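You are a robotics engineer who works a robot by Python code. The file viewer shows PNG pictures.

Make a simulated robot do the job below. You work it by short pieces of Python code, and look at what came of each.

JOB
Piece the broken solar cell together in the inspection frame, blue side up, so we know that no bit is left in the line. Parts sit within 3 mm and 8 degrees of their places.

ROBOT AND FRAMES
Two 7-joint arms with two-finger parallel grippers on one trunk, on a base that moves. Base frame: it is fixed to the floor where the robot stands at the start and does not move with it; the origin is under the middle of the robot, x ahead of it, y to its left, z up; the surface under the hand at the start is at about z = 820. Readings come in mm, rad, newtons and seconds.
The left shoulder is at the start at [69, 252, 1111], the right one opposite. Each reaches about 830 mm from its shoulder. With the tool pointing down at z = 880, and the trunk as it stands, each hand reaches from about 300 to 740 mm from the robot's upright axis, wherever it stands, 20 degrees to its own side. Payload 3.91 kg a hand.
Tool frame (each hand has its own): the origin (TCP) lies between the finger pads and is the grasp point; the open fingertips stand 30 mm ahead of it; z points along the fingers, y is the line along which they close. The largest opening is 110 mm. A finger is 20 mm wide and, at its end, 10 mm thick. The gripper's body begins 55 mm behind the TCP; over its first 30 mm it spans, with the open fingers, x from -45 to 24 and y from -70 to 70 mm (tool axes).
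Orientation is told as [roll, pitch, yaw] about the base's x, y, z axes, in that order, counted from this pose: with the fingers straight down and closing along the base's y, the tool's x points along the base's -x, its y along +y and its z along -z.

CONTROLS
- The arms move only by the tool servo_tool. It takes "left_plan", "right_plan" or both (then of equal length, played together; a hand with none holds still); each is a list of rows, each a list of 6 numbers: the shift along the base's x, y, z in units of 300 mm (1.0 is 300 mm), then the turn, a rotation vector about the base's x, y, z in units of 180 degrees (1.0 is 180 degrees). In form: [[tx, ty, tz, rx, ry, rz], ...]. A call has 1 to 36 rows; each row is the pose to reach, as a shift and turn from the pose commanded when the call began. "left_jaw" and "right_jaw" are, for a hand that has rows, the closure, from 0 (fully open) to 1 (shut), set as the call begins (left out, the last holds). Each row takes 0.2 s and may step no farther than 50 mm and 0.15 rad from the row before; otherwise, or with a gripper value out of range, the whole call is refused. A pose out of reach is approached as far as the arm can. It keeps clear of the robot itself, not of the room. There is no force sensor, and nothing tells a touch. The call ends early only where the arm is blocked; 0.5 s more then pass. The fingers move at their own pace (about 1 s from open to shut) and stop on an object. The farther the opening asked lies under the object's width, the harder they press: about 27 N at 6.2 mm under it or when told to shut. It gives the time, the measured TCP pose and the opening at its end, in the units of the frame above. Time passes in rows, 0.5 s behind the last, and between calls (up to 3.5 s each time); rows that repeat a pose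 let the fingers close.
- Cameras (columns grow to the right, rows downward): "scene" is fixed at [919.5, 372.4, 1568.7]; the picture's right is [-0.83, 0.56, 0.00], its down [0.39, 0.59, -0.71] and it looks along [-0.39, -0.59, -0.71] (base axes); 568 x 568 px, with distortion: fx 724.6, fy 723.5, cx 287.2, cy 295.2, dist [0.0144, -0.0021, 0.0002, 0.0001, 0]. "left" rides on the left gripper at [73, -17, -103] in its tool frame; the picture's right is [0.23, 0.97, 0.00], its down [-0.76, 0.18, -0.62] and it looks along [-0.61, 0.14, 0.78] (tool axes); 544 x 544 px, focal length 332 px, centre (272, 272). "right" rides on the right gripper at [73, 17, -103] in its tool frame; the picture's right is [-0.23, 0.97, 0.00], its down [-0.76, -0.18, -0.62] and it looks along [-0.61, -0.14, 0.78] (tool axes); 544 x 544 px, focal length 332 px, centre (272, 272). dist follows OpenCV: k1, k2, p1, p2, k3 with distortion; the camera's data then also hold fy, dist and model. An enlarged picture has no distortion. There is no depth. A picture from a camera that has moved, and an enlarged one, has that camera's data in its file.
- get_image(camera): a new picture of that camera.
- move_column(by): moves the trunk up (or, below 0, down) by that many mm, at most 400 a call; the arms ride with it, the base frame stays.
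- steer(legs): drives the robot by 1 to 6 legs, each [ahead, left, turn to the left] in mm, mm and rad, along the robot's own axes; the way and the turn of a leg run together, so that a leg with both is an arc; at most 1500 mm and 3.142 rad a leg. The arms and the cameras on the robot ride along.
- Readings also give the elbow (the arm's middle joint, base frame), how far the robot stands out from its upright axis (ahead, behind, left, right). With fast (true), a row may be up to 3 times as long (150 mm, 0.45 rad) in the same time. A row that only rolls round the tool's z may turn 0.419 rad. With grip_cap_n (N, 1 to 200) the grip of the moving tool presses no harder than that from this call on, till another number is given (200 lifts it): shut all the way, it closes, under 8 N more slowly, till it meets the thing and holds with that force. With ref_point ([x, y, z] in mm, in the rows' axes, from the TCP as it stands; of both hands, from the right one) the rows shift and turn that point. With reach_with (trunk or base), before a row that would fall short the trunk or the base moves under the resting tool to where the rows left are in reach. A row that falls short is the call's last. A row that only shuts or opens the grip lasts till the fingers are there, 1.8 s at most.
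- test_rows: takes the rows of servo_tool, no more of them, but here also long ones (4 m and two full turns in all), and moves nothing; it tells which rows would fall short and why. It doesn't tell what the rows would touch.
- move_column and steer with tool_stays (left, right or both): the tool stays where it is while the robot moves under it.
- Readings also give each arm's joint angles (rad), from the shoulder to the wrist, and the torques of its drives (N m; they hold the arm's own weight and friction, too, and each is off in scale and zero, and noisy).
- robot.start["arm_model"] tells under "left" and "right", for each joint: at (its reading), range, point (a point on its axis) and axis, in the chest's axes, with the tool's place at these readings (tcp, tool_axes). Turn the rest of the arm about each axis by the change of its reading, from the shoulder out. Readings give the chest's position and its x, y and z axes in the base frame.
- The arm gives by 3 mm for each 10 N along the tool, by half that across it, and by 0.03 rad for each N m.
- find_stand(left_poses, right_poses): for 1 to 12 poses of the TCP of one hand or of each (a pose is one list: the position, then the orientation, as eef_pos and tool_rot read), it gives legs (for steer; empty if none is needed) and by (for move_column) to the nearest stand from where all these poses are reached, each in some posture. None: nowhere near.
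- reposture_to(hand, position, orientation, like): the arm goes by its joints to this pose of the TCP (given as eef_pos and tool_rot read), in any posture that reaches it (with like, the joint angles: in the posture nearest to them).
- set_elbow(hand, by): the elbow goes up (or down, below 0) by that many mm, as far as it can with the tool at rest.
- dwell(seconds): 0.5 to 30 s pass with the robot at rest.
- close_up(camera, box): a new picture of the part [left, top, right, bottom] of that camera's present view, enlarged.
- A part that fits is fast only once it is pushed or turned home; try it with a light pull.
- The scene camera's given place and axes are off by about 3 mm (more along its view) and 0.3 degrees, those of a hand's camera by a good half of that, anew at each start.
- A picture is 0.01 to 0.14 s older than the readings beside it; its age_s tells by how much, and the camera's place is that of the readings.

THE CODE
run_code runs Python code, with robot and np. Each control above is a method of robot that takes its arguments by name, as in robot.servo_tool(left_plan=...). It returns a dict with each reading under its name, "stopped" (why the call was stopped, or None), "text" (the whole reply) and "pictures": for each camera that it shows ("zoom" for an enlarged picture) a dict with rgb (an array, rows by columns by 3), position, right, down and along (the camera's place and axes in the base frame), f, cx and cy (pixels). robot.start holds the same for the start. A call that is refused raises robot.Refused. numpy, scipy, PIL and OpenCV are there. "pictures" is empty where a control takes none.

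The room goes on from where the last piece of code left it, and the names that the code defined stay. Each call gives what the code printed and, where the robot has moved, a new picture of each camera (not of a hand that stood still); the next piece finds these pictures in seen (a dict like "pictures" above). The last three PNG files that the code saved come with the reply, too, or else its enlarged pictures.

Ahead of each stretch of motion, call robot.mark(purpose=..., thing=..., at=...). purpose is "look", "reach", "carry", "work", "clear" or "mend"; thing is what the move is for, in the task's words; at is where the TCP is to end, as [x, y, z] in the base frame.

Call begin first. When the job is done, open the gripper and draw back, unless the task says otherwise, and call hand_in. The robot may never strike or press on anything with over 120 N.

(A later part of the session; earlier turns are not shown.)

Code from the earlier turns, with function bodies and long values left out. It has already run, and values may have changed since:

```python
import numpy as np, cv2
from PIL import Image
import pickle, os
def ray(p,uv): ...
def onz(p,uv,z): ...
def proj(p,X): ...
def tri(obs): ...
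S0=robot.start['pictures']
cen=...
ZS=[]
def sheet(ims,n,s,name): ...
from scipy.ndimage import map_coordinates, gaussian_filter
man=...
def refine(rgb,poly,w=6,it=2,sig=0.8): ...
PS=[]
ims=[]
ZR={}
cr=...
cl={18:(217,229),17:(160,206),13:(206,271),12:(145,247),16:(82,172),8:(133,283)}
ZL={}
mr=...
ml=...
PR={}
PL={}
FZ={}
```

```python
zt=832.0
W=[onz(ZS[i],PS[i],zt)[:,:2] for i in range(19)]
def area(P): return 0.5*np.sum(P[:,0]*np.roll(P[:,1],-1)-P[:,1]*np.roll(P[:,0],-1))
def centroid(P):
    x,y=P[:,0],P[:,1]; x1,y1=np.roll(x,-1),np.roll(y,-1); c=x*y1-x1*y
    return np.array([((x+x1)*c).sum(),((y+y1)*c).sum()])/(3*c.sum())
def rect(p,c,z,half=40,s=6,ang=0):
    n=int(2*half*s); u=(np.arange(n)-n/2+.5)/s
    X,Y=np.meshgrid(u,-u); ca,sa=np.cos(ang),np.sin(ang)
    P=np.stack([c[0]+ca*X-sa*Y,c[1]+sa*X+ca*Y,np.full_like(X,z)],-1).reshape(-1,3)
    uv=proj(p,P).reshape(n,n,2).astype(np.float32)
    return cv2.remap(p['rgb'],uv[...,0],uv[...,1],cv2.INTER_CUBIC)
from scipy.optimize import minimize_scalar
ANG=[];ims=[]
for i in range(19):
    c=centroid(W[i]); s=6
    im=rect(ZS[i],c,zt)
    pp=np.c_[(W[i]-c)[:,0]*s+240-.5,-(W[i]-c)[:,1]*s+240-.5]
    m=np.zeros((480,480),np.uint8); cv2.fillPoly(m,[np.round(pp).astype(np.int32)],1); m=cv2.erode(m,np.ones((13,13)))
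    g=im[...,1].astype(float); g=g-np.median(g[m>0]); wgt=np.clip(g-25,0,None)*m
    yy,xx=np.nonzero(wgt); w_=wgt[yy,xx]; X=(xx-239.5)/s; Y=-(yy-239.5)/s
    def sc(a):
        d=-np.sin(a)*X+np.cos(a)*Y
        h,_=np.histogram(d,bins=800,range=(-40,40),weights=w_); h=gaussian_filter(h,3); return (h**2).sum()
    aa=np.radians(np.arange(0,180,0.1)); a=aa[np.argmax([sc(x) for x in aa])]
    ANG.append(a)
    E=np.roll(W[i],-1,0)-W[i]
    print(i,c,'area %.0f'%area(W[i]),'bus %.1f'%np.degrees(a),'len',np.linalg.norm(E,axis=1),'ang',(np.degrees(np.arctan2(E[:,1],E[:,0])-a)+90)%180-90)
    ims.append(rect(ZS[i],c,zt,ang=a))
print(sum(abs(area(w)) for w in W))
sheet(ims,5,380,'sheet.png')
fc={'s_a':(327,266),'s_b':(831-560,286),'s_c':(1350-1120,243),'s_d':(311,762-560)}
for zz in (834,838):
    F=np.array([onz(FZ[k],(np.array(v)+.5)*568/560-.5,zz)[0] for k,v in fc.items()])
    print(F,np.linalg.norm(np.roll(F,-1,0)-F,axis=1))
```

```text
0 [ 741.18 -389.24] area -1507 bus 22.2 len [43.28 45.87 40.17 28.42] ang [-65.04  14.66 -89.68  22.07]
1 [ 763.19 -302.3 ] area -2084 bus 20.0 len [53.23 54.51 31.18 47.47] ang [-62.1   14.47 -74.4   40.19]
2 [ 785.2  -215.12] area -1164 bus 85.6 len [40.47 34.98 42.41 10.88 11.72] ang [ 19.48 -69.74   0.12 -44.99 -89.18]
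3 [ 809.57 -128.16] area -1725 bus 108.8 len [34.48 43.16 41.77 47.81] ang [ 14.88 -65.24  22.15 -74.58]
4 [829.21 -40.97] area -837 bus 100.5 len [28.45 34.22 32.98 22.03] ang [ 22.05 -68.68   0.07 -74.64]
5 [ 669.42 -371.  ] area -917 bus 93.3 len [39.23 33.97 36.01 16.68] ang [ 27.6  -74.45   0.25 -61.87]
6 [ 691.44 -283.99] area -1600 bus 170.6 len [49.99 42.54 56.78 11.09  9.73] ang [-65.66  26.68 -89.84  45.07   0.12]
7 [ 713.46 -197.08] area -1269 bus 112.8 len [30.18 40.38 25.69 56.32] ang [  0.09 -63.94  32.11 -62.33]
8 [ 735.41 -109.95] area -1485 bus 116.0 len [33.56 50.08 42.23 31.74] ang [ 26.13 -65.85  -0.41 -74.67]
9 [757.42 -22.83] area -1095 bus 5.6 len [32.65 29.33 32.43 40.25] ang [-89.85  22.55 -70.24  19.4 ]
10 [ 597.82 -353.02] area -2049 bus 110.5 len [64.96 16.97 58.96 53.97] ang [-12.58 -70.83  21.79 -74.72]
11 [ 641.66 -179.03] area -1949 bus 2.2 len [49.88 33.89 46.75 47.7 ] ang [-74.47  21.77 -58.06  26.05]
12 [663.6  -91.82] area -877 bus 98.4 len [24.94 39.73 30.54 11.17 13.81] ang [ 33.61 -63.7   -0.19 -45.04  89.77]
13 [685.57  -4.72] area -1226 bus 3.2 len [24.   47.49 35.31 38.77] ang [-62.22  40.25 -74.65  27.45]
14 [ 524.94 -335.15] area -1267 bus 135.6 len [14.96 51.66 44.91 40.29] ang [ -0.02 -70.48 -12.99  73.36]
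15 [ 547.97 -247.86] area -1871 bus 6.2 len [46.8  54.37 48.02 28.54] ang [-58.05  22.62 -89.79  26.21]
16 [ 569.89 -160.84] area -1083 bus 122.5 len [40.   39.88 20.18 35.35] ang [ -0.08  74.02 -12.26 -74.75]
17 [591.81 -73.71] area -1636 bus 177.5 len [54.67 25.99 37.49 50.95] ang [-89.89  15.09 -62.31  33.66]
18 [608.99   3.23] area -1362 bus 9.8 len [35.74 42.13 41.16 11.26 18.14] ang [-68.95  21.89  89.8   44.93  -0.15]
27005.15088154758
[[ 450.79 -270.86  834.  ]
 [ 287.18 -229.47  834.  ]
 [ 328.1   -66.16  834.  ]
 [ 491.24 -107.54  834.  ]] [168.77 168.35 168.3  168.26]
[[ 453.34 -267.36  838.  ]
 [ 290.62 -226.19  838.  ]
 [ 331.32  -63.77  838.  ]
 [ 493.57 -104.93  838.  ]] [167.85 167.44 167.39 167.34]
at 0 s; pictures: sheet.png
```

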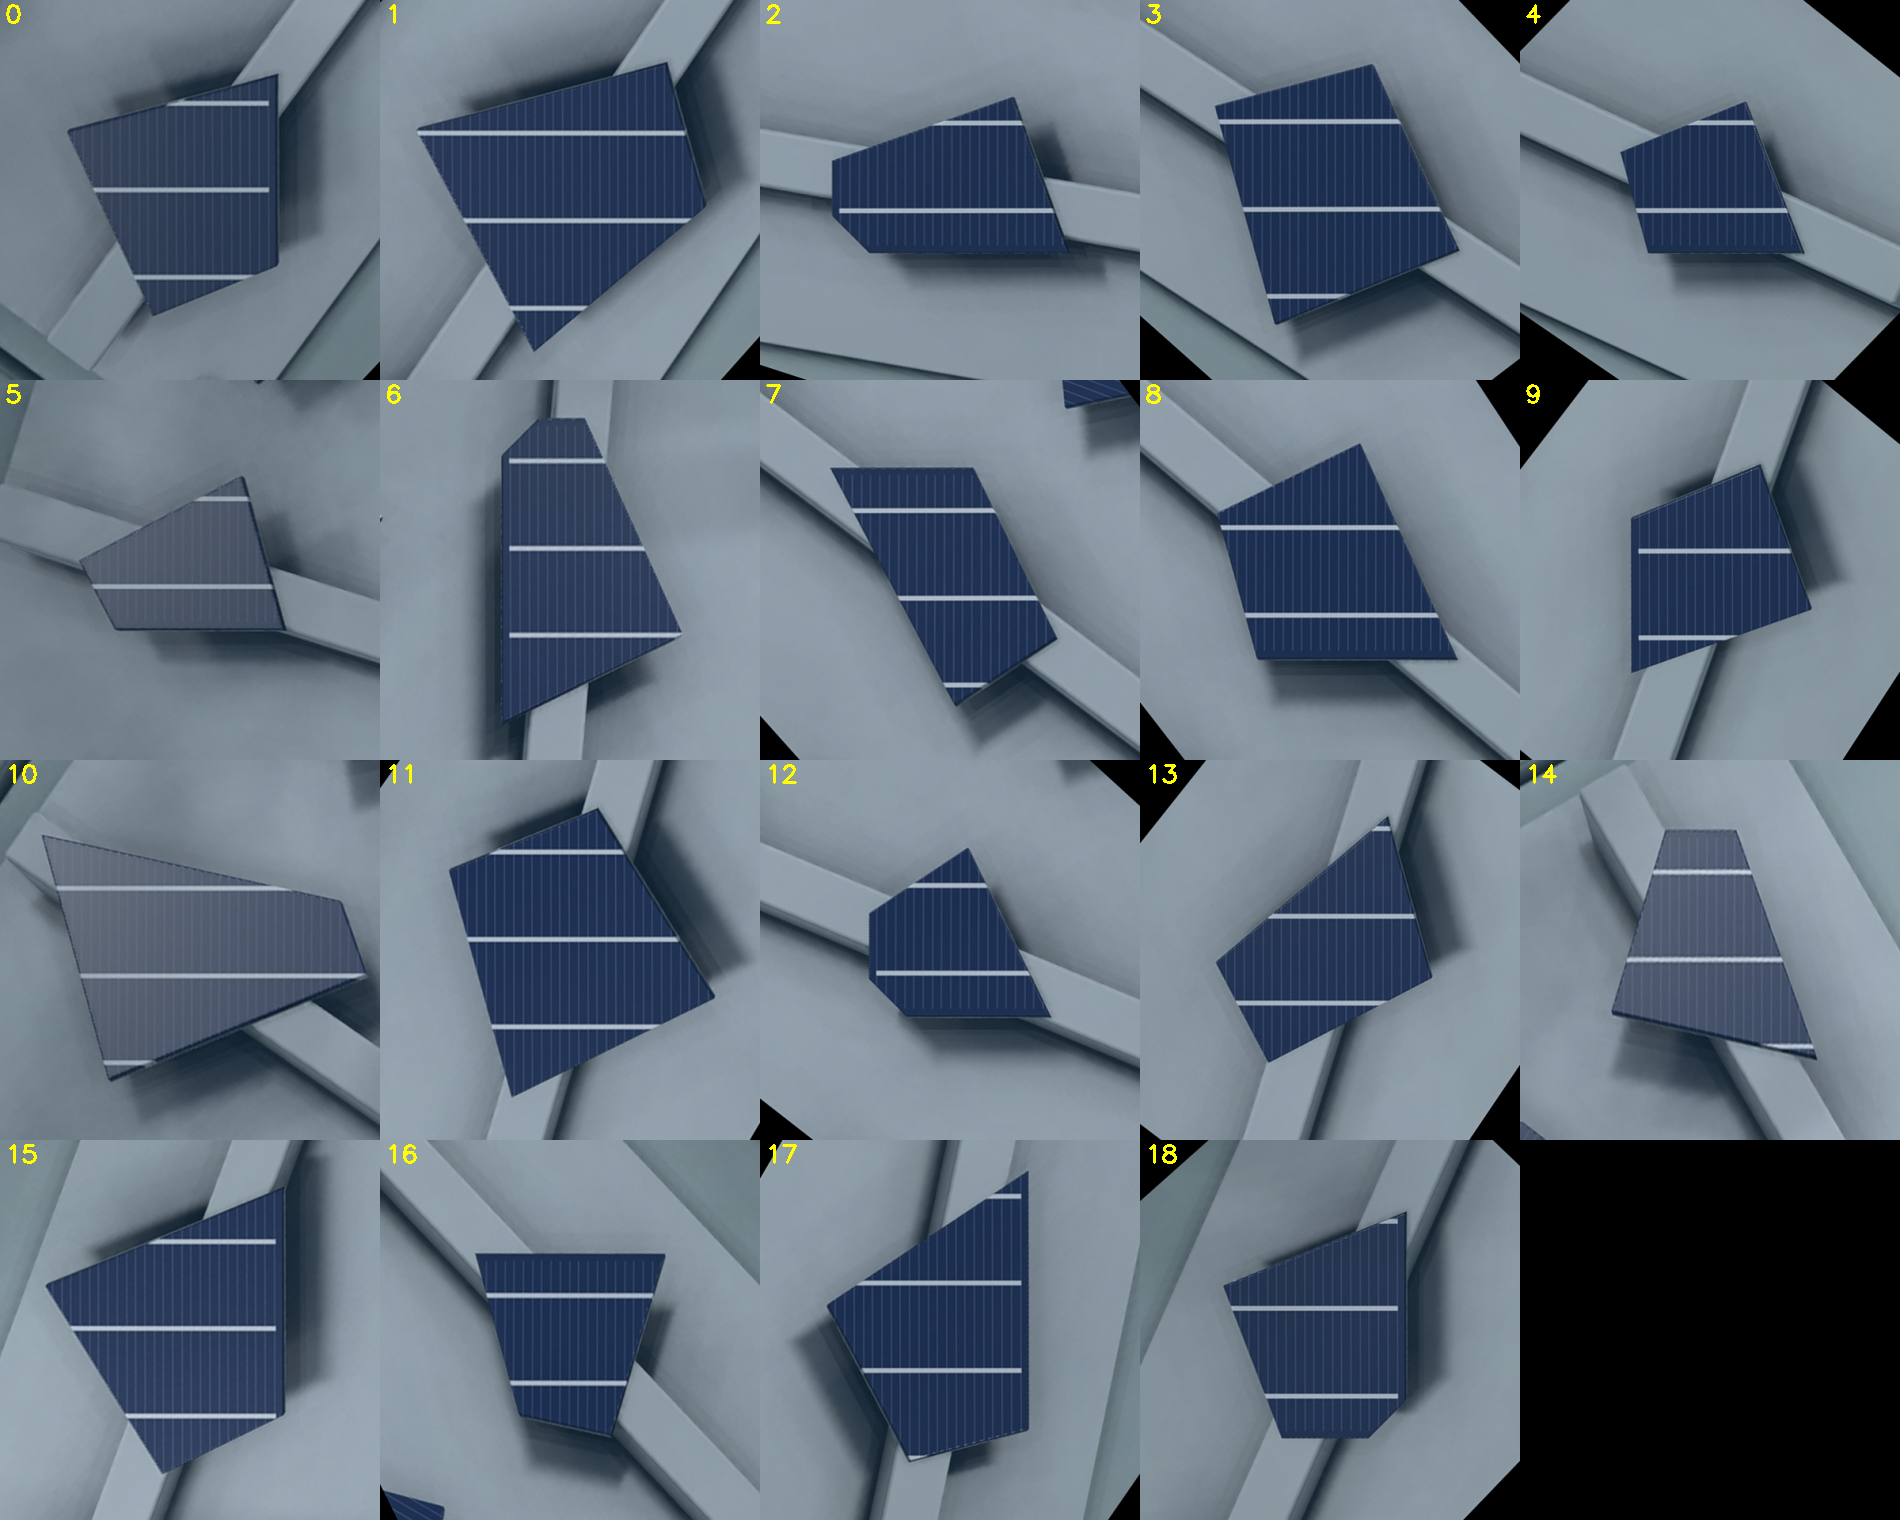

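```python
from scipy.optimize import least_squares
def R2(a): return np.array([[np.cos(a),-np.sin(a)],[np.sin(a),np.cos(a)]])
flip={7,6,18,4,2,17,0,9}
def build(W,ANG,flip):
    return [ (W[i]-centroid(W[i]))@R2(-(ANG[i]+(np.pi if i in flip else 0))).T for i in range(19)]
LP=build(W,ANG,flip)
pairs=[((12,1),(7,1)),((12,0),(17,3)),((7,2),(17,3)),((7,3),(5,3)),((7,3),(13,0)),((5,0),(13,3)),((13,1),(1,3)),((17,2),(1,0)),((17,1),(0,1)),((1,1),(0,1)),((1,1),(3,0)),((0,0),(3,1)),((0,3),(18,1)),((3,2),(18,1)),((3,2),(4,0)),((18,0),(4,1)),
((5,1),(8,3)),((13,2),(11,0)),((1,2),(10,3)),((3,3),(10,3)),((4,3),(16,3)),((8,1),(6,0)),((8,0),(11,3)),((6,1),(15,3)),((6,1),(11,3)),((11,2),(15,0)),((11,1),(10,2)),((15,1),(10,2)),((15,1),(9,1)),((10,1),(9,2)),((14,1),(9,2)),((14,1),(2,1)),((9,3),(2,0)),((10,0),(14,2)),((10,0),(16,2)),((14,3),(16,1))]
outer=[(12,2),(12,4),(7,0),(5,2),(8,2),(6,2),(6,4),(15,2),(9,0),(2,2),(2,4),(14,0),(16,0),(4,2),(18,2),(18,4),(0,2),(17,0)]
def edge(P,k):
    a,b=P[k],P[(k+1)%len(P)]; t=(b-a)/np.linalg.norm(b-a); n=np.array([t[1],-t[0]])
    if n@(a-centroid(P))<0: n=-n
    return a,b,t,n
for fl3 in (flip,flip|{3}):
    LP=build(W,ANG,fl3)
    print([((a,b),round(edge(LP[a[0]],a[1])[3]@edge(LP[b[0]],b[1])[3],2)) for a,b in pairs if edge(LP[a[0]],a[1])[3]@edge(LP[b[0]],b[1])[3]>-0.99])
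flip=flip|{3}
LP=build(W,ANG,flip)
def res(x):
    T=x[:38].reshape(19,2); g,h=x[38:]; r=[]
    for (i,k),(j,l) in pairs:
        a,b,t,n=edge(LP[i]+T[i],k); c,d,t2,n2=edge(LP[j]+T[j],l)
        if np.linalg.norm(b-a)<np.linalg.norm(d-c): r.append(((a+b)/2-c)@n2-g)
        else: r.append(((c+d)/2-a)@n-g)
    for i,k in outer:
        a,b,t,n=edge(LP[i]+T[i],k); n=np.round(n); r.append((a+b)/2@n-h)
    return r
so=least_squares(res,np.r_[np.zeros(38),0,83]); T=so.x[:38].reshape(19,2); print(so.x[38:],np.array(res(so.x)))
def drawp(polys,name,lo,hi,s=5,extra=None):
    im=np.full((int((hi[1]-lo[1])*s),int((hi[0]-lo[0])*s),3),255,np.uint8)
    f=lambda P:np.round(np.c_[(P[:,0]-lo[0])*s,(hi[1]-P[:,1])*s]*16).astype(np.int32)
    for i,P in (polys.items() if isinstance(polys,dict) else enumerate(polys)):
        cv2.polylines(im,[f(P)],True,(0,0,160),1,cv2.LINE_AA,4)
        cv2.putText(im,str(i),tuple(f(centroid(P)[None])[0]//16),0,0.7,(200,0,0),2)
    for P,col in (extra or []): cv2.polylines(im,[f(P)],True,col,1,cv2.LINE_AA,4)
    Image.fromarray(im).save(name)
drawp([LP[i]+T[i] for i in range(19)],'lay.png',(-90,-90),(90,90))
sc0=S0['scene']
print(onz(sc0,[(567,447),(490,325),(395,205),(250,548),(400,497),(0,295)],820))
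print(onz(S0['left'],[(410,22),(280,225),(385,0)],820))
print(onz(S0['left'],[(440,215),(390,190),(500,180),(390,280),(290,235),(540,150)],0))
print(robot.find_stand(right_poses=[[829,-41,862,0,0,0],[741,-389,862,0,0,0],[310,-215,865,0,0,0],[345,-90,865,0,0,0]])['text'])
print(robot.find_stand(right_poses=[[829,-41,862,0,0,0]])['text'])
print(robot.find_stand(right_poses=[[741,-389,862,0,0,0]])['text'])
for X in ([829,-41,862],[741,-389,862],[757,-23,862],[663,-92,862],[310,-215,865]):
    d=(np.array(X)-robot.start['right_eef_pos'])/300
    print(X,robot.test_rows(right_plan=[[*d,0,0,0]])['text'])
```

```text
[(((1, 1), (3, 0)), np.float64(1.0)), (((0, 0), (3, 1)), np.float64(1.0)), (((3, 2), (18, 1)), np.float64(1.0)), (((3, 2), (4, 0)), np.float64(1.0)), (((3, 3), (10, 3)), np.float64(1.0))]
[]
[ 0.55 83.34] [ 0.06 -0.06 -0.02 -0.02  0.07 -0.08 -0.07  0.07 -0.1  -0.12  0.07  0.06 -0.26 -0.21  0.29  0.06 -0.06  0.05  0.1   0.08 -0.06 -0.04  0.04 -0.14  0.08  0.05
  0.11 -0.19  0.08  0.24 -0.09  0.    0.14 -0.14  0.03 -0.05  0.02 -0.09  0.02  0.08 -0.04  0.06  0.03 -0.06 -0.16 -0.13  0.04  0.1  -0.   -0.31  0.12  0.46
 -0.1  -0.05]
[[ 366.84  153.45  820.  ]
 [ 299.44  -42.03  820.  ]
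 [ 234.55 -326.37  820.  ]
 [ 751.66   49.75  820.  ]
 [ 577.34   93.13  820.  ]
 [ 850.35 -483.1   820.  ]]
[[337.47 147.91 820.  ]
 [582.59  81.28 820.  ]
 [327.89 117.51 820.  ]]
[[ 849.73  844.66    0.  ]
 [ 795.46  595.03    0.  ]
 [ 660.68  987.87    0.  ]
 [1219.26  799.39    0.  ]
 [1085.16  268.12    0.  ]
 [ 527.68 1055.49    0.  ]]
legs: None
by: None
legs: [[75.0, 0.0, 0.0], [0.0, 0.0, 1.047]]
by: 0.0
legs: [[75.0, -75.0, 0.0], [0.0, 0.0, 0.524]]
by: 0.0
[829, -41, 862] right hand would fall short: row 1 (row 1: the arm is stretched; short by 188.0 mm and 0.0 rad; no clear posture reaches the last pose from here; it does with the base 200.0 mm ahead and 0.0 to the left and the trunk moved by -150.0; with reach_with the robot looks for a place from which the rows are in reach)
[741, -389, 862] right hand would fall short: row 1 (row 1: joint 7 at its end (1 is at the shoulder); short by 80.0 mm and 0.0 rad; no clear posture reaches the last pose from here; it does with the base 100.0 mm ahead and 0.0 to the left; with reach_with the robot looks for a place from which the rows are in reach)
[757, -23, 862] right hand would fall short: row 1 (row 1: the arm is stretched; short by 113.0 mm and 0.0 rad; no clear posture reaches the last pose from here; it does with the base 200.0 mm ahead and 0.0 to the left; with reach_with the robot looks for a place from which the rows are in reach)
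[663, -92, 862] every row is in reach
[310, -215, 865] right hand would fall short: row 1 (row 1: joint 4 at its end (1 is at the shoulder); short by 12.0 mm and 0.0 rad; the last pose is in reach with the trunk moved by 50.0 mm; with reach_with the robot looks for a place from which the rows are in reach)
at 0 s; pictures: scene, lay.png
```

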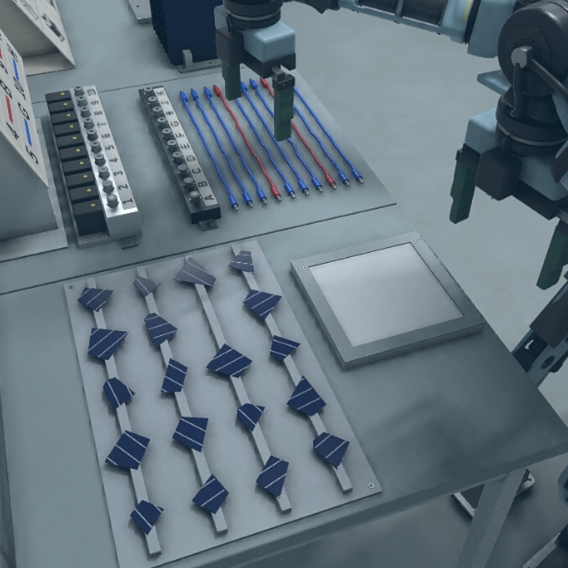

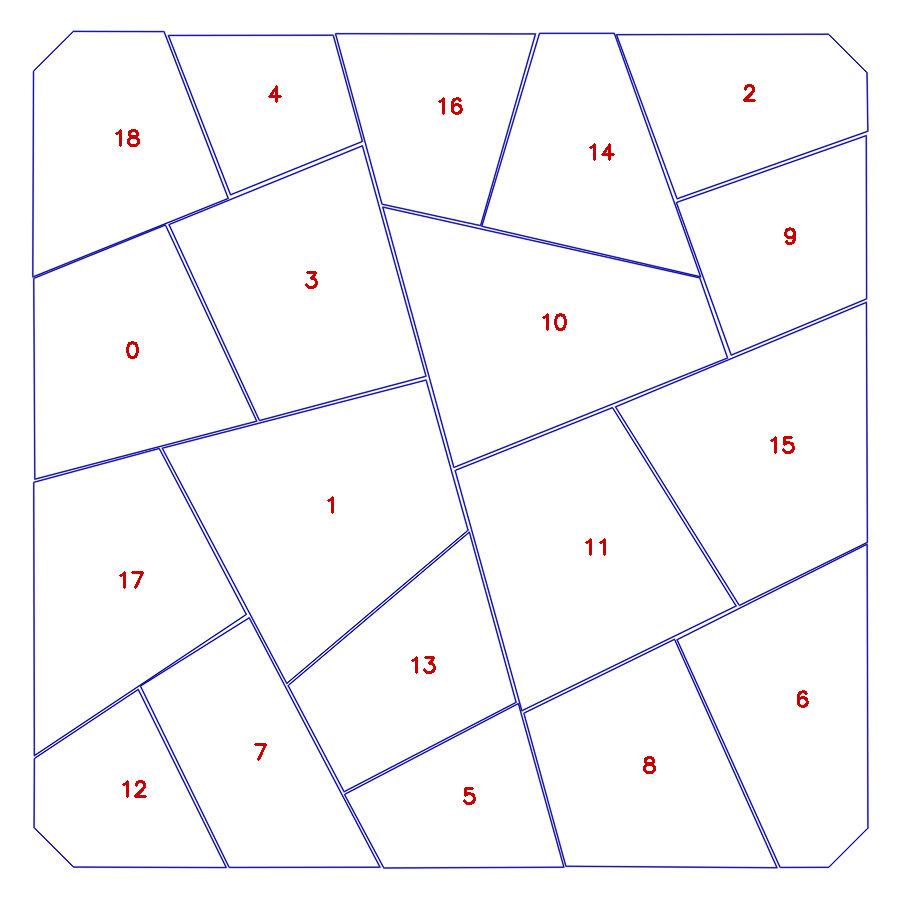

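```python
z=robot.close_up(camera='scene',box=[340,300,568,568])
z=robot.close_up(camera='left',box=[240,0,544,340])
z=robot.close_up(camera='scene',box=[330,0,568,320])
print(onz(sc0,[(455,495),(470,520),(565,510)],0))
print(onz(sc0,[(455,495),(470,520),(565,510)],150))
```

```text
[[  89.67 -143.69    0.  ]
 [ 105.43  -76.62    0.  ]
 [ -98.36   28.61    0.  ]]
[[169.02 -94.35 150.  ]
 [183.28 -33.68 150.  ]
 [ -1.03  61.48 150.  ]]
at 0 s; pictures: 062_zoom.png, 063_zoom.png, 064_zoom.png
```

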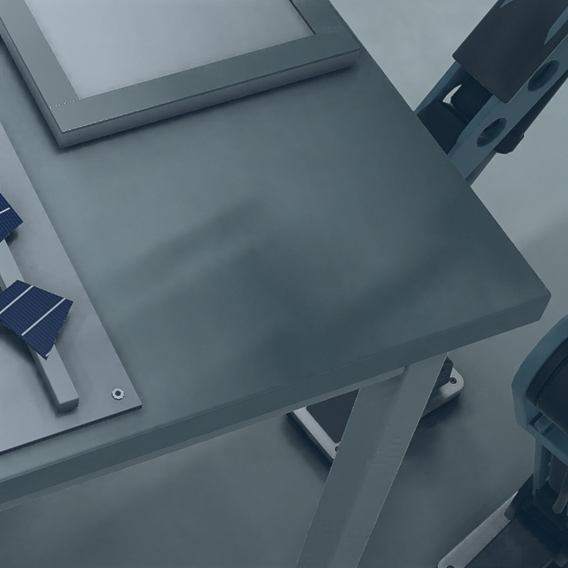

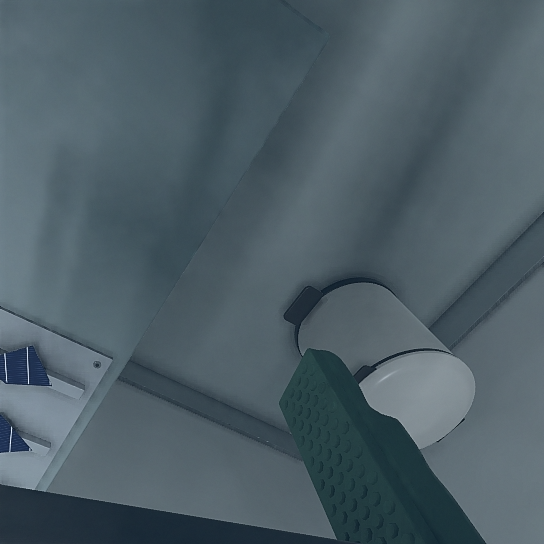

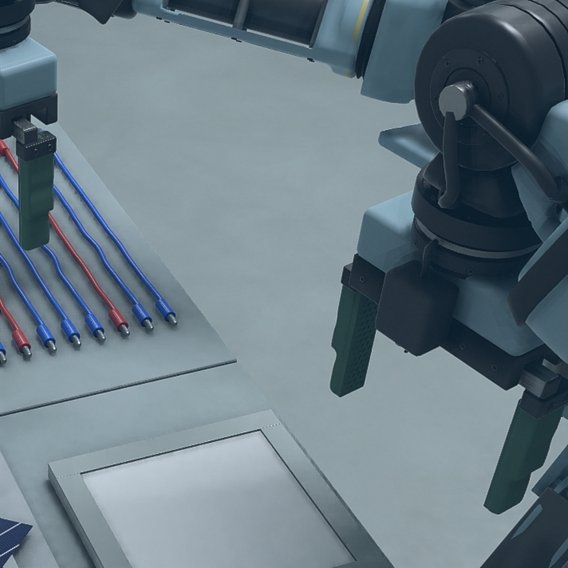

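```python
from scipy.spatial.transform import Rotation as Ro
C0=np.array([centroid(w) for w in W])
# rack axes
rows=[[0,1,2,3,4],[5,6,7,8,9],[10,11,12,13],[14,15,16,17]]
dv=np.mean([(C0[r[-1]]-C0[r[0]])/np.linalg.norm(C0[r[-1]]-C0[r[0]]) for r in rows],0); dv/=np.linalg.norm(dv); du=np.array([dv[1],-dv[0]])
UV=lambda P:np.c_[np.atleast_2d(P)[:,:2]@du,np.atleast_2d(P)[:,:2]@dv]
print(du,dv,np.degrees(np.arctan2(du[1],du[0]))); print(UV(C0).T)
# rectified view of rack, u to right, v up
zr=robot.close_up(camera='scene',box=[95,470,190,565])['pictures']['zoom']
print('rail top',UV(onz(zr,[(329,503),(391,482),(212,0),(273,0)],831.2)))
for zz in (822,823,824,825): print(zz,UV(onz(zr,[(333,527),(395,508)],zz)).ravel())
print('frame',UV(F))
print('table',UV(onz(sc0,[(561,446),(490,325),(400,497),(250,548)],820)))
z=robot.close_up(camera='right',box=[385,160,475,250])
z=robot.close_up(camera='right',box=[100,215,190,305])
```

```text
[ 0.97 -0.25] [0.25 0.97] -14.214425051193206
[[ 814.07  814.06  813.99  816.25  813.88  740.02  740.    740.01  739.9   739.83  666.2   665.97  665.83  665.74  591.17  592.06  591.94  591.79  589.55]
 [-195.32 -105.64  -15.73   74.56  163.9  -195.27 -105.51  -15.85   74.    163.85 -195.42  -15.99   73.94  163.77 -195.99 -105.72  -15.98   73.87  152.66]]
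rail top [[819.31 208.97]
 [808.11 208.84]
 [819.33 101.17]
 [808.2  105.13]]
822 [819.82 208.91 808.61 209.16]
823 [819.79 209.42 808.59 209.66]
824 [819.76 209.92 808.58 210.17]
825 [819.74 210.43 808.57 210.67]
frame [[ 505.11 -147.86]
 [ 337.27 -147.9 ]
 [ 336.83   19.53]
 [ 504.22   19.48]]
table [[323.9  235.22]
 [300.6   32.78]
 [536.8  232.05]
 [716.43 232.79]]
at 0 s; pictures: 065_zoom.png, 066_zoom.png, 067_zoom.png
```

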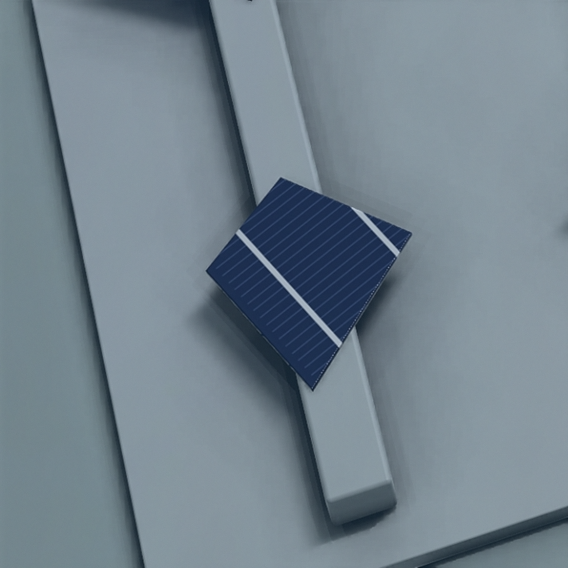

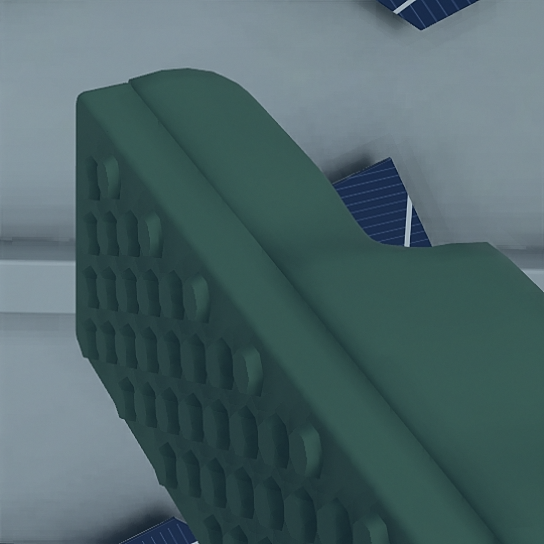

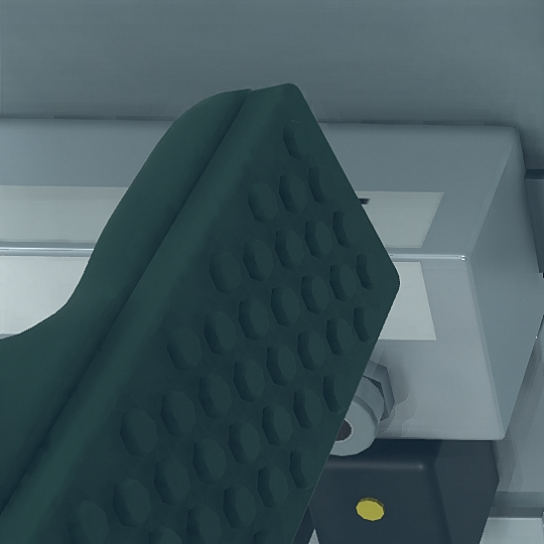

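```python
def clipstrip(P,lo,hi):
    def clip(P,sg,c):
        o=[]
        for i in range(len(P)):
            a,b=P[i],P[(i+1)%len(P)]; fa,fb=sg*(a[0]-c),sg*(b[0]-c)
            if fa>=0:o.append(a)
            if fa*fb<0:o.append(a+(b-a)*fa/(fa-fb))
        return np.array(o)
    return clip(clip(P,1,lo),-1,hi)
def pdist(A,B):
    # separating-axis distance (lower bound), negative = overlap
    best=-1e9
    for P,Q in ((A,B),(B,A)):
        for k in range(len(P)):
            a,b,t,n=edge(P,k); best=max(best,((Q-a)@n).min())
    return best
railu=[813.9,739.9,665.9,591.9]
rowof=lambda i:0 if i<5 else 1 if i<10 else 2 if i<14 else 3
def railpoly(r): return np.array([[railu[r]-6,-226],[railu[r]+6,-226],[railu[r]+6,209],[railu[r]-6,209]])@np.array([du,dv])
def fingers(c,n,w,op=4,th=10):
    t=np.array([-n[1],n[0]]); o=[]
    for sg in (1,-1):
        o.append(np.array([c+sg*n*y+t*x for x,y in ((-10,w/2),(10,w/2),(10,w/2+op+th),(-10,w/2+op+th))]))
    return o
def cands(i,P=None):
    P=W[i] if P is None else P
    c0=centroid(P); out=[]
    for k in range(len(P)):
        a,b,t,n=edge(P,k); Lp=np.c_[(P-c0)@t,(P-c0)@n]; xa,xb=Lp[k,0],Lp[(k+1)%len(P),0]
        for s in np.arange(-25,25.1,0.5):
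            lo,hi=max(xa,s-10),min(xb,s+10)
            if hi-lo<8: continue
            Q=clipstrip(Lp,s-10,s+10); j=np.argmin(Q[:,1]); q=Q[j]; w=Lp[k,1]-q[1]
            isv=abs(q[0]-s)<9.99
            marg=min(q[0]-lo,hi-q[0])
            c=c0+t*s+n*(Lp[k,1]-w/2)
            fs=fingers(c,n,w)
            cr_=min(pdist(f,railpoly(rowof(i))) for f in fs)
            # slope of the polygon at the opposite contact
            Q2=clipstrip(Lp,q[0]-0.01,q[0]+0.01)
            sl=[]
            for dx in(-1,1):
                Q3=clipstrip(Lp,q[0]+dx-0.001,q[0]+dx+0.001) if Lp[:,0].min()<q[0]+dx<Lp[:,0].max() else None
                sl.append(np.degrees(np.arctan(Q3[:,1].min()-q[1])) if Q3 is not None and len(Q3) else 90)
            out.append(dict(k=k,s=s,w=w,isv=isv,marg=marg,rail=cr_,c=c,n=n,q=q[0],sl=sl,ov=hi-lo))
    return out
CA=[cands(i) for i in range(19)]
for i in range(19):
    print('piece',i)
    for k in range(len(W[i])):
        cs=[c for c in CA[i] if c['k']==k]
        if not cs: continue
        b=max(cs,key=lambda c:min(c['marg'],6)+min(c['rail'],2.5)*1.0-0.02*abs(c['s']))
        a=(np.degrees(np.arctan2(b['n']@dv,b['n']@du))+90)%180-90
        print('   k',k,'dir %.0f s %.1f w %.1f vertex %d marg %.1f rail %.1f ov %.0f'%(a,b['s'],b['w'],b['isv'],b['marg'],b['rail'],b['ov']),np.round(b['sl']))
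drawp({i:UV(W[i]) for i in range(19)},'rack.png',(540,-240),(870,220),s=3,extra=[(UV(railpoly(r)),(150,150,150)) for r in range(4)])
```

```text
piece 0
   k 0 dir 61 s 2.5 w 44.3 vertex 0 marg 0.0 rail -4.4 ov 20 [ 25. -25.]
   k 1 dir -39 s -10.5 w 42.6 vertex 1 marg 6.2 rail 0.0 ov 20 [80.  7.]
   k 2 dir 37 s -8.5 w 44.4 vertex 1 marg 5.8 rail -2.1 ov 20 [76. 25.]
   k 3 dir -32 s 0.0 w 42.0 vertex 0 marg 0.0 rail 5.8 ov 20 [ 7. -7.]
piece 1
   k 0 dir 62 s 2.0 w 52.6 vertex 0 marg 0.0 rail -2.6 ov 20 [ 12. -12.]
   k 1 dir -41 s -12.0 w 51.8 vertex 1 marg 6.1 rail 3.0 ov 20 [77. 26.]
   k 2 dir 50 s 0.0 w 52.1 vertex 0 marg -0.0 rail 2.6 ov 20 [-12.  12.]
   k 3 dir -16 s 12.5 w 52.0 vertex 1 marg 6.0 rail 8.5 ov 20 [26. 78.]
piece 2
   k 0 dir 29 s 2.5 w 32.5 vertex 0 marg 0.0 rail 2.5 ov 20 [ 19. -19.]
   k 1 dir -60 s -2.0 w 44.4 vertex 1 marg 8.7 rail -3.7 ov 20 [19. 25.]
   k 2 dir 10 s -9.5 w 32.8 vertex 1 marg 6.2 rail 3.8 ov 20 [70. 19.]
   k 3 dir -35 s 1.0 w 44.7 vertex 1 marg 1.8 rail 5.3 ov 8 [25. 64.]
   k 4 dir -79 s 8.5 w 45.7 vertex 0 marg 0.0 rail -14.7 ov 8 [-19.  19.]
piece 3
   k 0 dir 48 s 3.0 w 46.3 vertex 0 marg 0.0 rail 2.1 ov 20 [-7.  7.]
   k 1 dir -32 s 0.0 w 39.9 vertex 0 marg 0.0 rail 2.7 ov 20 [ 9. -9.]
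   k 2 dir 55 s -2.0 w 46.5 vertex 0 marg 0.0 rail -1.0 ov 20 [ 7. -7.]
   k 3 dir -42 s 2.5 w 39.5 vertex 0 marg 0.0 rail 2.1 ov 20 [-9.  9.]
piece 4
   k 0 dir 47 s 2.5 w 33.8 vertex 0 marg 0.0 rail -1.9 ov 20 [ 22. -22.]
   k 1 dir -44 s 3.5 w 30.7 vertex 1 marg 5.9 rail -5.4 ov 20 [ 6. 69.]
   k 2 dir 25 s -3.5 w 31.9 vertex 1 marg 6.0 rail 0.4 ov 20 [69. 22.]
   k 3 dir -50 s 0.5 w 30.9 vertex 0 marg -0.1 rail -3.7 ov 20 [-6.  6.]
piece 5
   k 0 dir 45 s 8.0 w 33.2 vertex 1 marg 5.9 rail -4.1 ov 20 [27. 78.]
   k 1 dir -57 s -4.0 w 38.4 vertex 1 marg 5.8 rail -5.5 ov 20 [78. 13.]
   k 2 dir 18 s -7.5 w 32.8 vertex 1 marg 6.3 rail 0.9 ov 20 [75. 27.]
   k 3 dir -44 s 0.5 w 38.8 vertex 0 marg 0.0 rail 0.7 ov 14 [ 13. -13.]
piece 6
   k 0 dir 29 s 0.0 w 36.3 vertex 0 marg 0.0 rail 3.0 ov 20 [ 24. -24.]
   k 1 dir -59 s -4.5 w 54.3 vertex 1 marg 6.0 rail -1.8 ov 20 [27. 18.]
   k 2 dir 5 s -10.0 w 38.1 vertex 1 marg 6.4 rail 6.7 ov 20 [63. 24.]
   k 3 dir -40 s 5.0 w 53.6 vertex 1 marg 0.3 rail 5.3 ov 8 [18. 69.]
   k 4 dir -85 s 5.0 w 60.0 vertex 0 marg 0.0 rail -15.0 ov 8 [-27.  27.]
piece 7
   k 0 dir 37 s 0.0 w 49.9 vertex 1 marg 4.1 rail 5.0 ov 15 [62. 32.]
   k 1 dir -27 s 1.0 w 26.5 vertex 0 marg 0.0 rail 1.3 ov 20 [-2.  2.]
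   k 2 dir 69 s 4.0 w 56.2 vertex 1 marg 4.0 rail -7.9 ov 20 [32. 86.]
   k 3 dir -25 s -1.5 w 26.5 vertex 0 marg 0.0 rail 1.7 ov 20 [ 2. -2.]
piece 8
   k 0 dir 66 s 1.0 w 47.7 vertex 0 marg 0.0 rail -5.7 ov 20 [ 27. -27.]
   k 1 dir -26 s 7.0 w 38.4 vertex 1 marg 6.3 rail 1.7 ov 20 [ 9. 65.]
   k 2 dir 40 s -2.0 w 45.5 vertex 1 marg 5.8 rail 0.7 ov 20 [65. 27.]
   k 3 dir -34 s 0.0 w 38.3 vertex 0 marg 0.0 rail 3.6 ov 20 [-9.  9.]
piece 9
   k 0 dir 20 s -4.5 w 38.0 vertex 1 marg 6.1 rail 4.7 ov 20 [71. 20.]
   k 1 dir -48 s 0.5 w 32.1 vertex 0 marg 0.0 rail -2.6 ov 20 [ 3. -3.]
   k 2 dir 40 s 2.5 w 39.4 vertex 0 marg 0.0 rail 2.5 ov 20 [ 20. -20.]
   k 3 dir -51 s -1.0 w 32.1 vertex 0 marg 0.0 rail -3.6 ov 20 [-3.  3.]
piece 10
   k 0 dir 22 s -7.0 w 47.7 vertex 1 marg 6.2 rail 3.1 ov 20 [62. 34.]
   k 1 dir -36 s 0.0 w 58.2 vertex 0 marg 0.0 rail 8.3 ov 9 [ 4. -4.]
   k 2 dir 57 s 16.5 w 53.6 vertex 1 marg 6.1 rail 5.5 ov 20 [34. 83.]
   k 3 dir -40 s -11.5 w 58.6 vertex 1 marg 6.2 rail 6.4 ov 20 [83.  4.]
piece 11
   k 0 dir 32 s -14.0 w 46.9 vertex 1 marg 6.0 rail -1.7 ov 20 [79. 16.]
   k 1 dir -52 s 0.5 w 48.6 vertex 0 marg 0.0 rail 1.0 ov 20 [-4.  4.]
   k 2 dir 48 s 1.5 w 45.0 vertex 0 marg 0.0 rail 1.4 ov 20 [ 16. -16.]
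   k 3 dir -48 s -1.0 w 48.5 vertex 0 marg 0.0 rail 2.7 ov 20 [ 4. -4.]
piece 12
   k 0 dir 56 s 5.0 w 39.4 vertex 1 marg 5.0 rail -5.4 ov 20 [34. 83.]
   k 1 dir -41 s -3.0 w 30.9 vertex 1 marg 9.1 rail -1.0 ov 20 [27. 19.]
   k 2 dir 22 s 0.0 w 35.6 vertex 1 marg 6.3 rail 3.1 ov 19 [63. 34.]
   k 3 dir -22 s -2.5 w 32.5 vertex 0 marg 0.0 rail 4.2 ov 11 [ 19. -19.]
   k 4 dir -68 s 3.5 w 34.7 vertex 0 marg -0.3 rail -12.1 ov 14 [-27.  27.]
piece 13
   k 0 dir 45 s -1.0 w 44.1 vertex 0 marg -0.0 rail 2.2 ov 20 [ 12. -12.]
   k 1 dir -32 s -2.5 w 30.9 vertex 0 marg 0.0 rail 1.7 ov 20 [ 13. -13.]
   k 2 dir 33 s 0.0 w 43.1 vertex 1 marg 6.1 rail 4.5 ov 20 [65. 12.]
   k 3 dir -45 s -1.0 w 31.6 vertex 0 marg 0.0 rail -2.0 ov 20 [-13.  13.]
piece 14
   k 0 dir 60 s -4.5 w 44.7 vertex 0 marg 0.0 rail -3.2 ov 15 [ 13. -13.]
   k 1 dir -11 s 1.5 w 37.9 vertex 1 marg 6.1 rail 6.1 ov 20 [36. 57.]
   k 2 dir 47 s 4.5 w 43.6 vertex 1 marg 5.8 rail 1.3 ov 20 [57. 13.]
   k 3 dir -47 s -8.5 w 44.8 vertex 1 marg 2.7 rail 0.7 ov 20 [86. 36.]
piece 15
   k 0 dir 52 s 11.0 w 53.7 vertex 1 marg 5.8 rail -2.5 ov 20 [32. 81.]
   k 1 dir -47 s -2.5 w 45.9 vertex 0 marg -0.0 rail 2.2 ov 20 [-4.  4.]
   k 2 dir 21 s -5.5 w 50.3 vertex 1 marg 6.1 rail 7.2 ov 20 [68. 32.]
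   k 3 dir -43 s 0.5 w 45.8 vertex 0 marg 0.0 rail 2.6 ov 20 [ 4. -4.]
piece 16
   k 0 dir 47 s 5.0 w 38.4 vertex 1 marg 6.0 rail -1.6 ov 20 [12. 74.]
   k 1 dir -59 s -6.0 w 38.5 vertex 1 marg 6.0 rail -7.6 ov 20 [74. 31.]
   k 2 dir 34 s 0.0 w 38.5 vertex 0 marg 0.0 rail 3.7 ov 17 [-12.  12.]
   k 3 dir -28 s 6.5 w 38.6 vertex 1 marg 6.2 rail -0.4 ov 20 [31. 75.]
piece 17
   k 0 dir 12 s -1.5 w 42.5 vertex 1 marg 6.1 rail 8.0 ov 20 [56. 28.]
   k 1 dir -63 s 0.5 w 47.7 vertex 0 marg 0.0 rail -4.2 ov 20 [-19.  19.]
   k 2 dir 39 s 0.0 w 44.4 vertex 0 marg 0.0 rail 3.3 ov 20 [ 28. -28.]
   k 3 dir -45 s -2.0 w 45.6 vertex 1 marg 5.8 rail 1.7 ov 20 [19. 56.]
piece 18
   k 0 dir 45 s -2.0 w 38.0 vertex 0 marg 0.0 rail 0.3 ov 20 [ 21. -21.]
   k 1 dir -44 s 0.5 w 42.5 vertex 1 marg 8.4 rail 2.2 ov 20 [22. 23.]
   k 2 dir 24 s -6.5 w 39.0 vertex 1 marg 6.0 rail -0.3 ov 20 [68. 21.]
   k 3 dir -21 s 0.5 w 45.5 vertex 1 marg 1.7 rail 8.3 ov 11 [23. 66.]
   k 4 dir -66 s 1.5 w 46.1 vertex 0 marg -0.4 rail -9.6 ov 18 [-22.  22.]
at 0 s; pictures: rack.png
```

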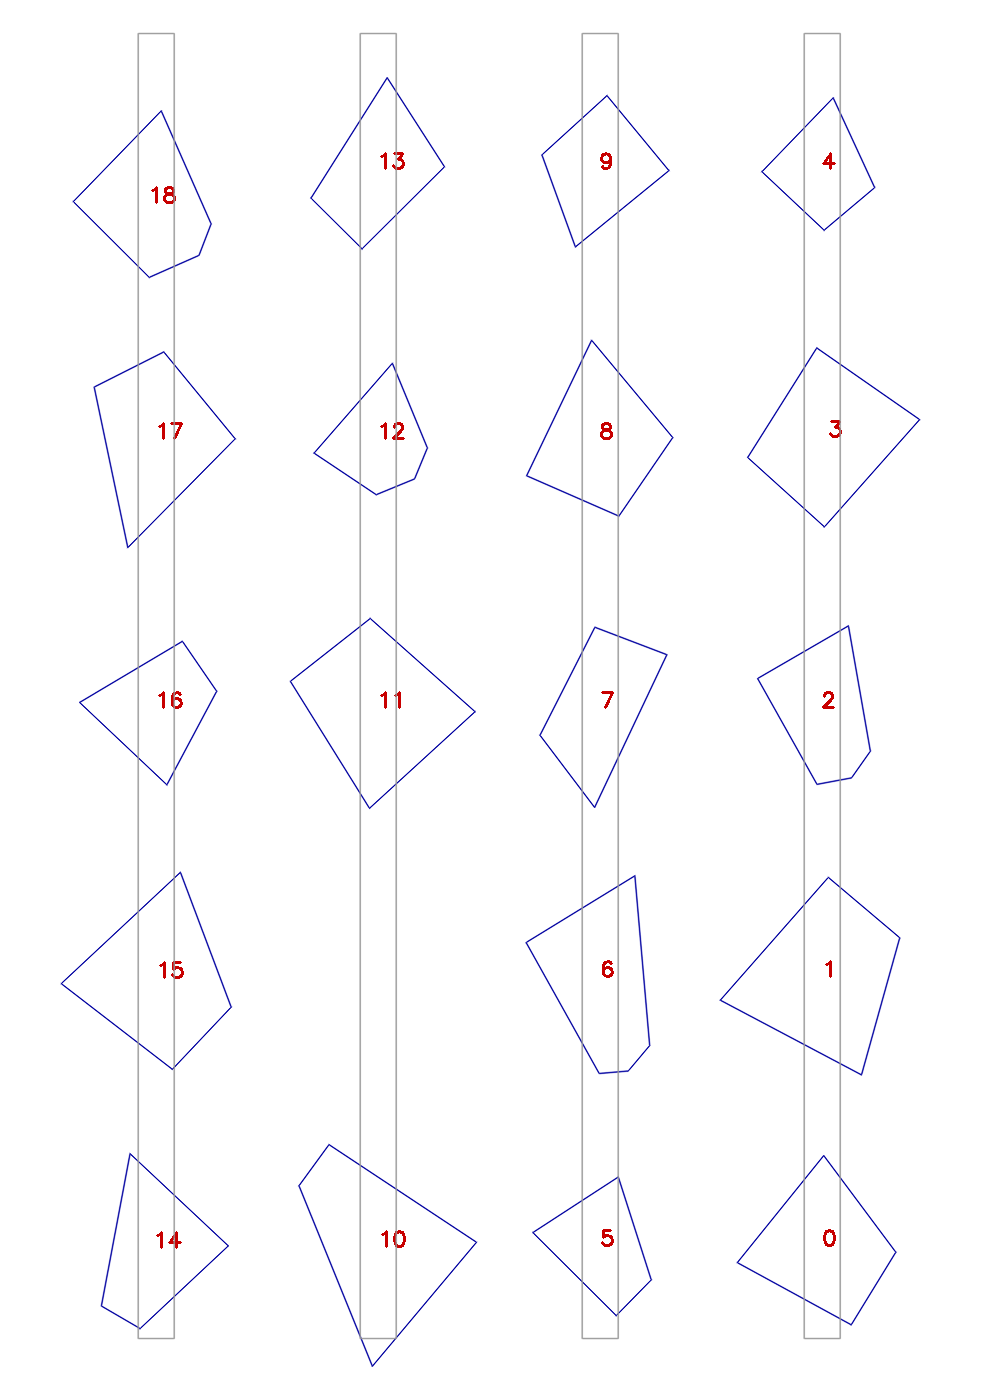

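```python
AM=robot.start['arm_model']
def rotm(ax,a):
    x,y,z=ax; K=np.array([[0,-z,y],[z,0,-x],[-y,x,0]]); return np.eye(3)+np.sin(a)*K+(1-np.cos(a))*K@K
AMn={h:{k:np.array(v,float) for k,v in AM[h].items()} for h in AM}
for h in AMn: AMn[h]['axis']/=np.linalg.norm(AMn[h]['axis'],axis=1,keepdims=True)
def fk(h,q):
    m=AMn[h]; R=np.eye(3); t=np.zeros(3); ax=[];pt=[]
    for j in range(7):
        ax.append(R@m['axis'][j]); pt.append(R@m['point'][j]+t)
        Rj=rotm(m['axis'][j],q[j]-m['at'][j]); t=t+R@(m['point'][j]-Rj@m['point'][j]); R=R@Rj
    return R@m['tcp']+t, R@m['tool_axes'].T, np.array(ax), np.array(pt)
Rdown=np.diag([-1.,1,-1])
def toolR(rpy): return Ro.from_euler('xyz',rpy).as_matrix()@Rdown
CA_=np.array(robot.start['chest axes']).T; CP=np.array(robot.start['chest position'])
for h in ('left','right'):
    p,R,ax,pt=fk(h,robot.start[h+'_joint angles']); print(CA_@p+CP,'\n',CA_@R,'\n',pt@CA_.T+CP)
for q4 in (0.035,0.3,0.5,2.3,2.513):
    q=AMn['right']['at'].copy(); q[3]=q4; p,R,ax,pt=fk('right',q); print(q4,np.linalg.norm(pt[5]-pt[1]))
def ik(h,p,R,q0,it=60,mg=0.05):
    m=AMn[h]; lo,hi=m['range'][:,0]+mg,m['range'][:,1]-mg; q=np.clip(np.array(q0,float),lo,hi)
    for _ in range(it):
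        pc,Rc,ax,pt=fk(h,q); e=np.r_[p-pc,200*Ro.from_matrix(R@Rc.T).as_rotvec()]
        if np.linalg.norm(e)<0.3: break
        J=np.r_[np.cross(ax,pc-pt).T,200*ax.T]
        w=np.ones(7)
        for k in range(3):
            Jw=J*w; dq=w*(Jw.T@np.linalg.solve(Jw@Jw.T+100*np.eye(6),e))
            bad=((q<=lo+1e-6)&(dq<0))|((q>=hi-1e-6)&(dq>0))
            if not bad.any(): break
            w[bad]=0
        dq*=min(1,0.4/(np.abs(dq).max()+1e-9)); q=np.clip(q+dq,lo,hi)
    return q,np.linalg.norm(e)
Fc=F[:,:2].mean(0); Fc=np.array([389.0,-169.3])
def places(rot):
    Rm=np.array([du,dv]).T@R2(rot*np.pi/2)
    return T@Rm.T+Fc
best=[]
for rot in range(4):
    PLc=places(rot); pts=np.r_[C0,PLc]
    for su in range(150,900,10):
        for sv in range(-300,520,10):
            if su>300 and sv<280: continue
            s=su*du+sv*dv; d=np.linalg.norm(pts-s,axis=1)
            best.append((min(625-d.max(),d.min()-265),rot,su,sv,d.min(),d.max()))
best.sort(reverse=True); print(np.array(best[:12]))
```

```text
[ 430.51   34.16 1114.03] 
 [[-1. -0. -0.]
 [-0.  1. -0.]
 [ 0. -0. -1.]] 
 [[  68.3   182.5  1110.81]
 [  68.3   252.5  1110.81]
 [ 163.6   278.18 1125.99]
 [ 391.05  311.47 1174.11]
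 [ 423.58  225.42 1219.95]
 [ 430.92   34.34 1304.  ]
 [ 430.78   34.22 1249.03]]
[ 481.88 -345.72 1095.06] 
 [[-1.  0. -0.]
 [ 0.  1.  0.]
 [ 0.  0. -1.]] 
 [[  68.3  -181.5  1110.81]
 [  68.3  -251.5  1110.81]
 [ 120.66 -336.11 1118.49]
 [ 265.18 -518.65 1149.75]
 [ 347.7  -478.74 1196.09]
 [ 482.25 -345.9  1285.02]
 [ 482.21 -345.88 1230.01]]
0.035 640.9204092877349
0.3 641.7573280622578
0.5 634.9446864504757
2.3 317.02985019577636
2.513 256.0473323037902
[[ -9.32   3.   660.   420.   256.29 634.32]
 [ -9.32   2.   660.   420.   256.29 634.32]
 [ -9.32   1.   660.   420.   256.29 634.32]
 [ -9.53   3.   670.   420.   256.26 634.53]
 [-11.82   3.   650.   420.   256.71 636.82]
 [-11.82   2.   650.   420.   256.71 636.82]
 [-11.82   1.   650.   420.   256.71 636.82]
 [-11.82   0.   650.   420.   256.71 636.82]
 [-12.06   0.   660.   420.   256.29 637.06]
 [-12.72   1.   670.   420.   256.26 637.72]
 [-13.79   3.   610.   410.   252.46 638.79]
 [-13.79   2.   610.   410.   252.46 638.79]]
at 0 s; pictures: none, as the robot has not moved
```

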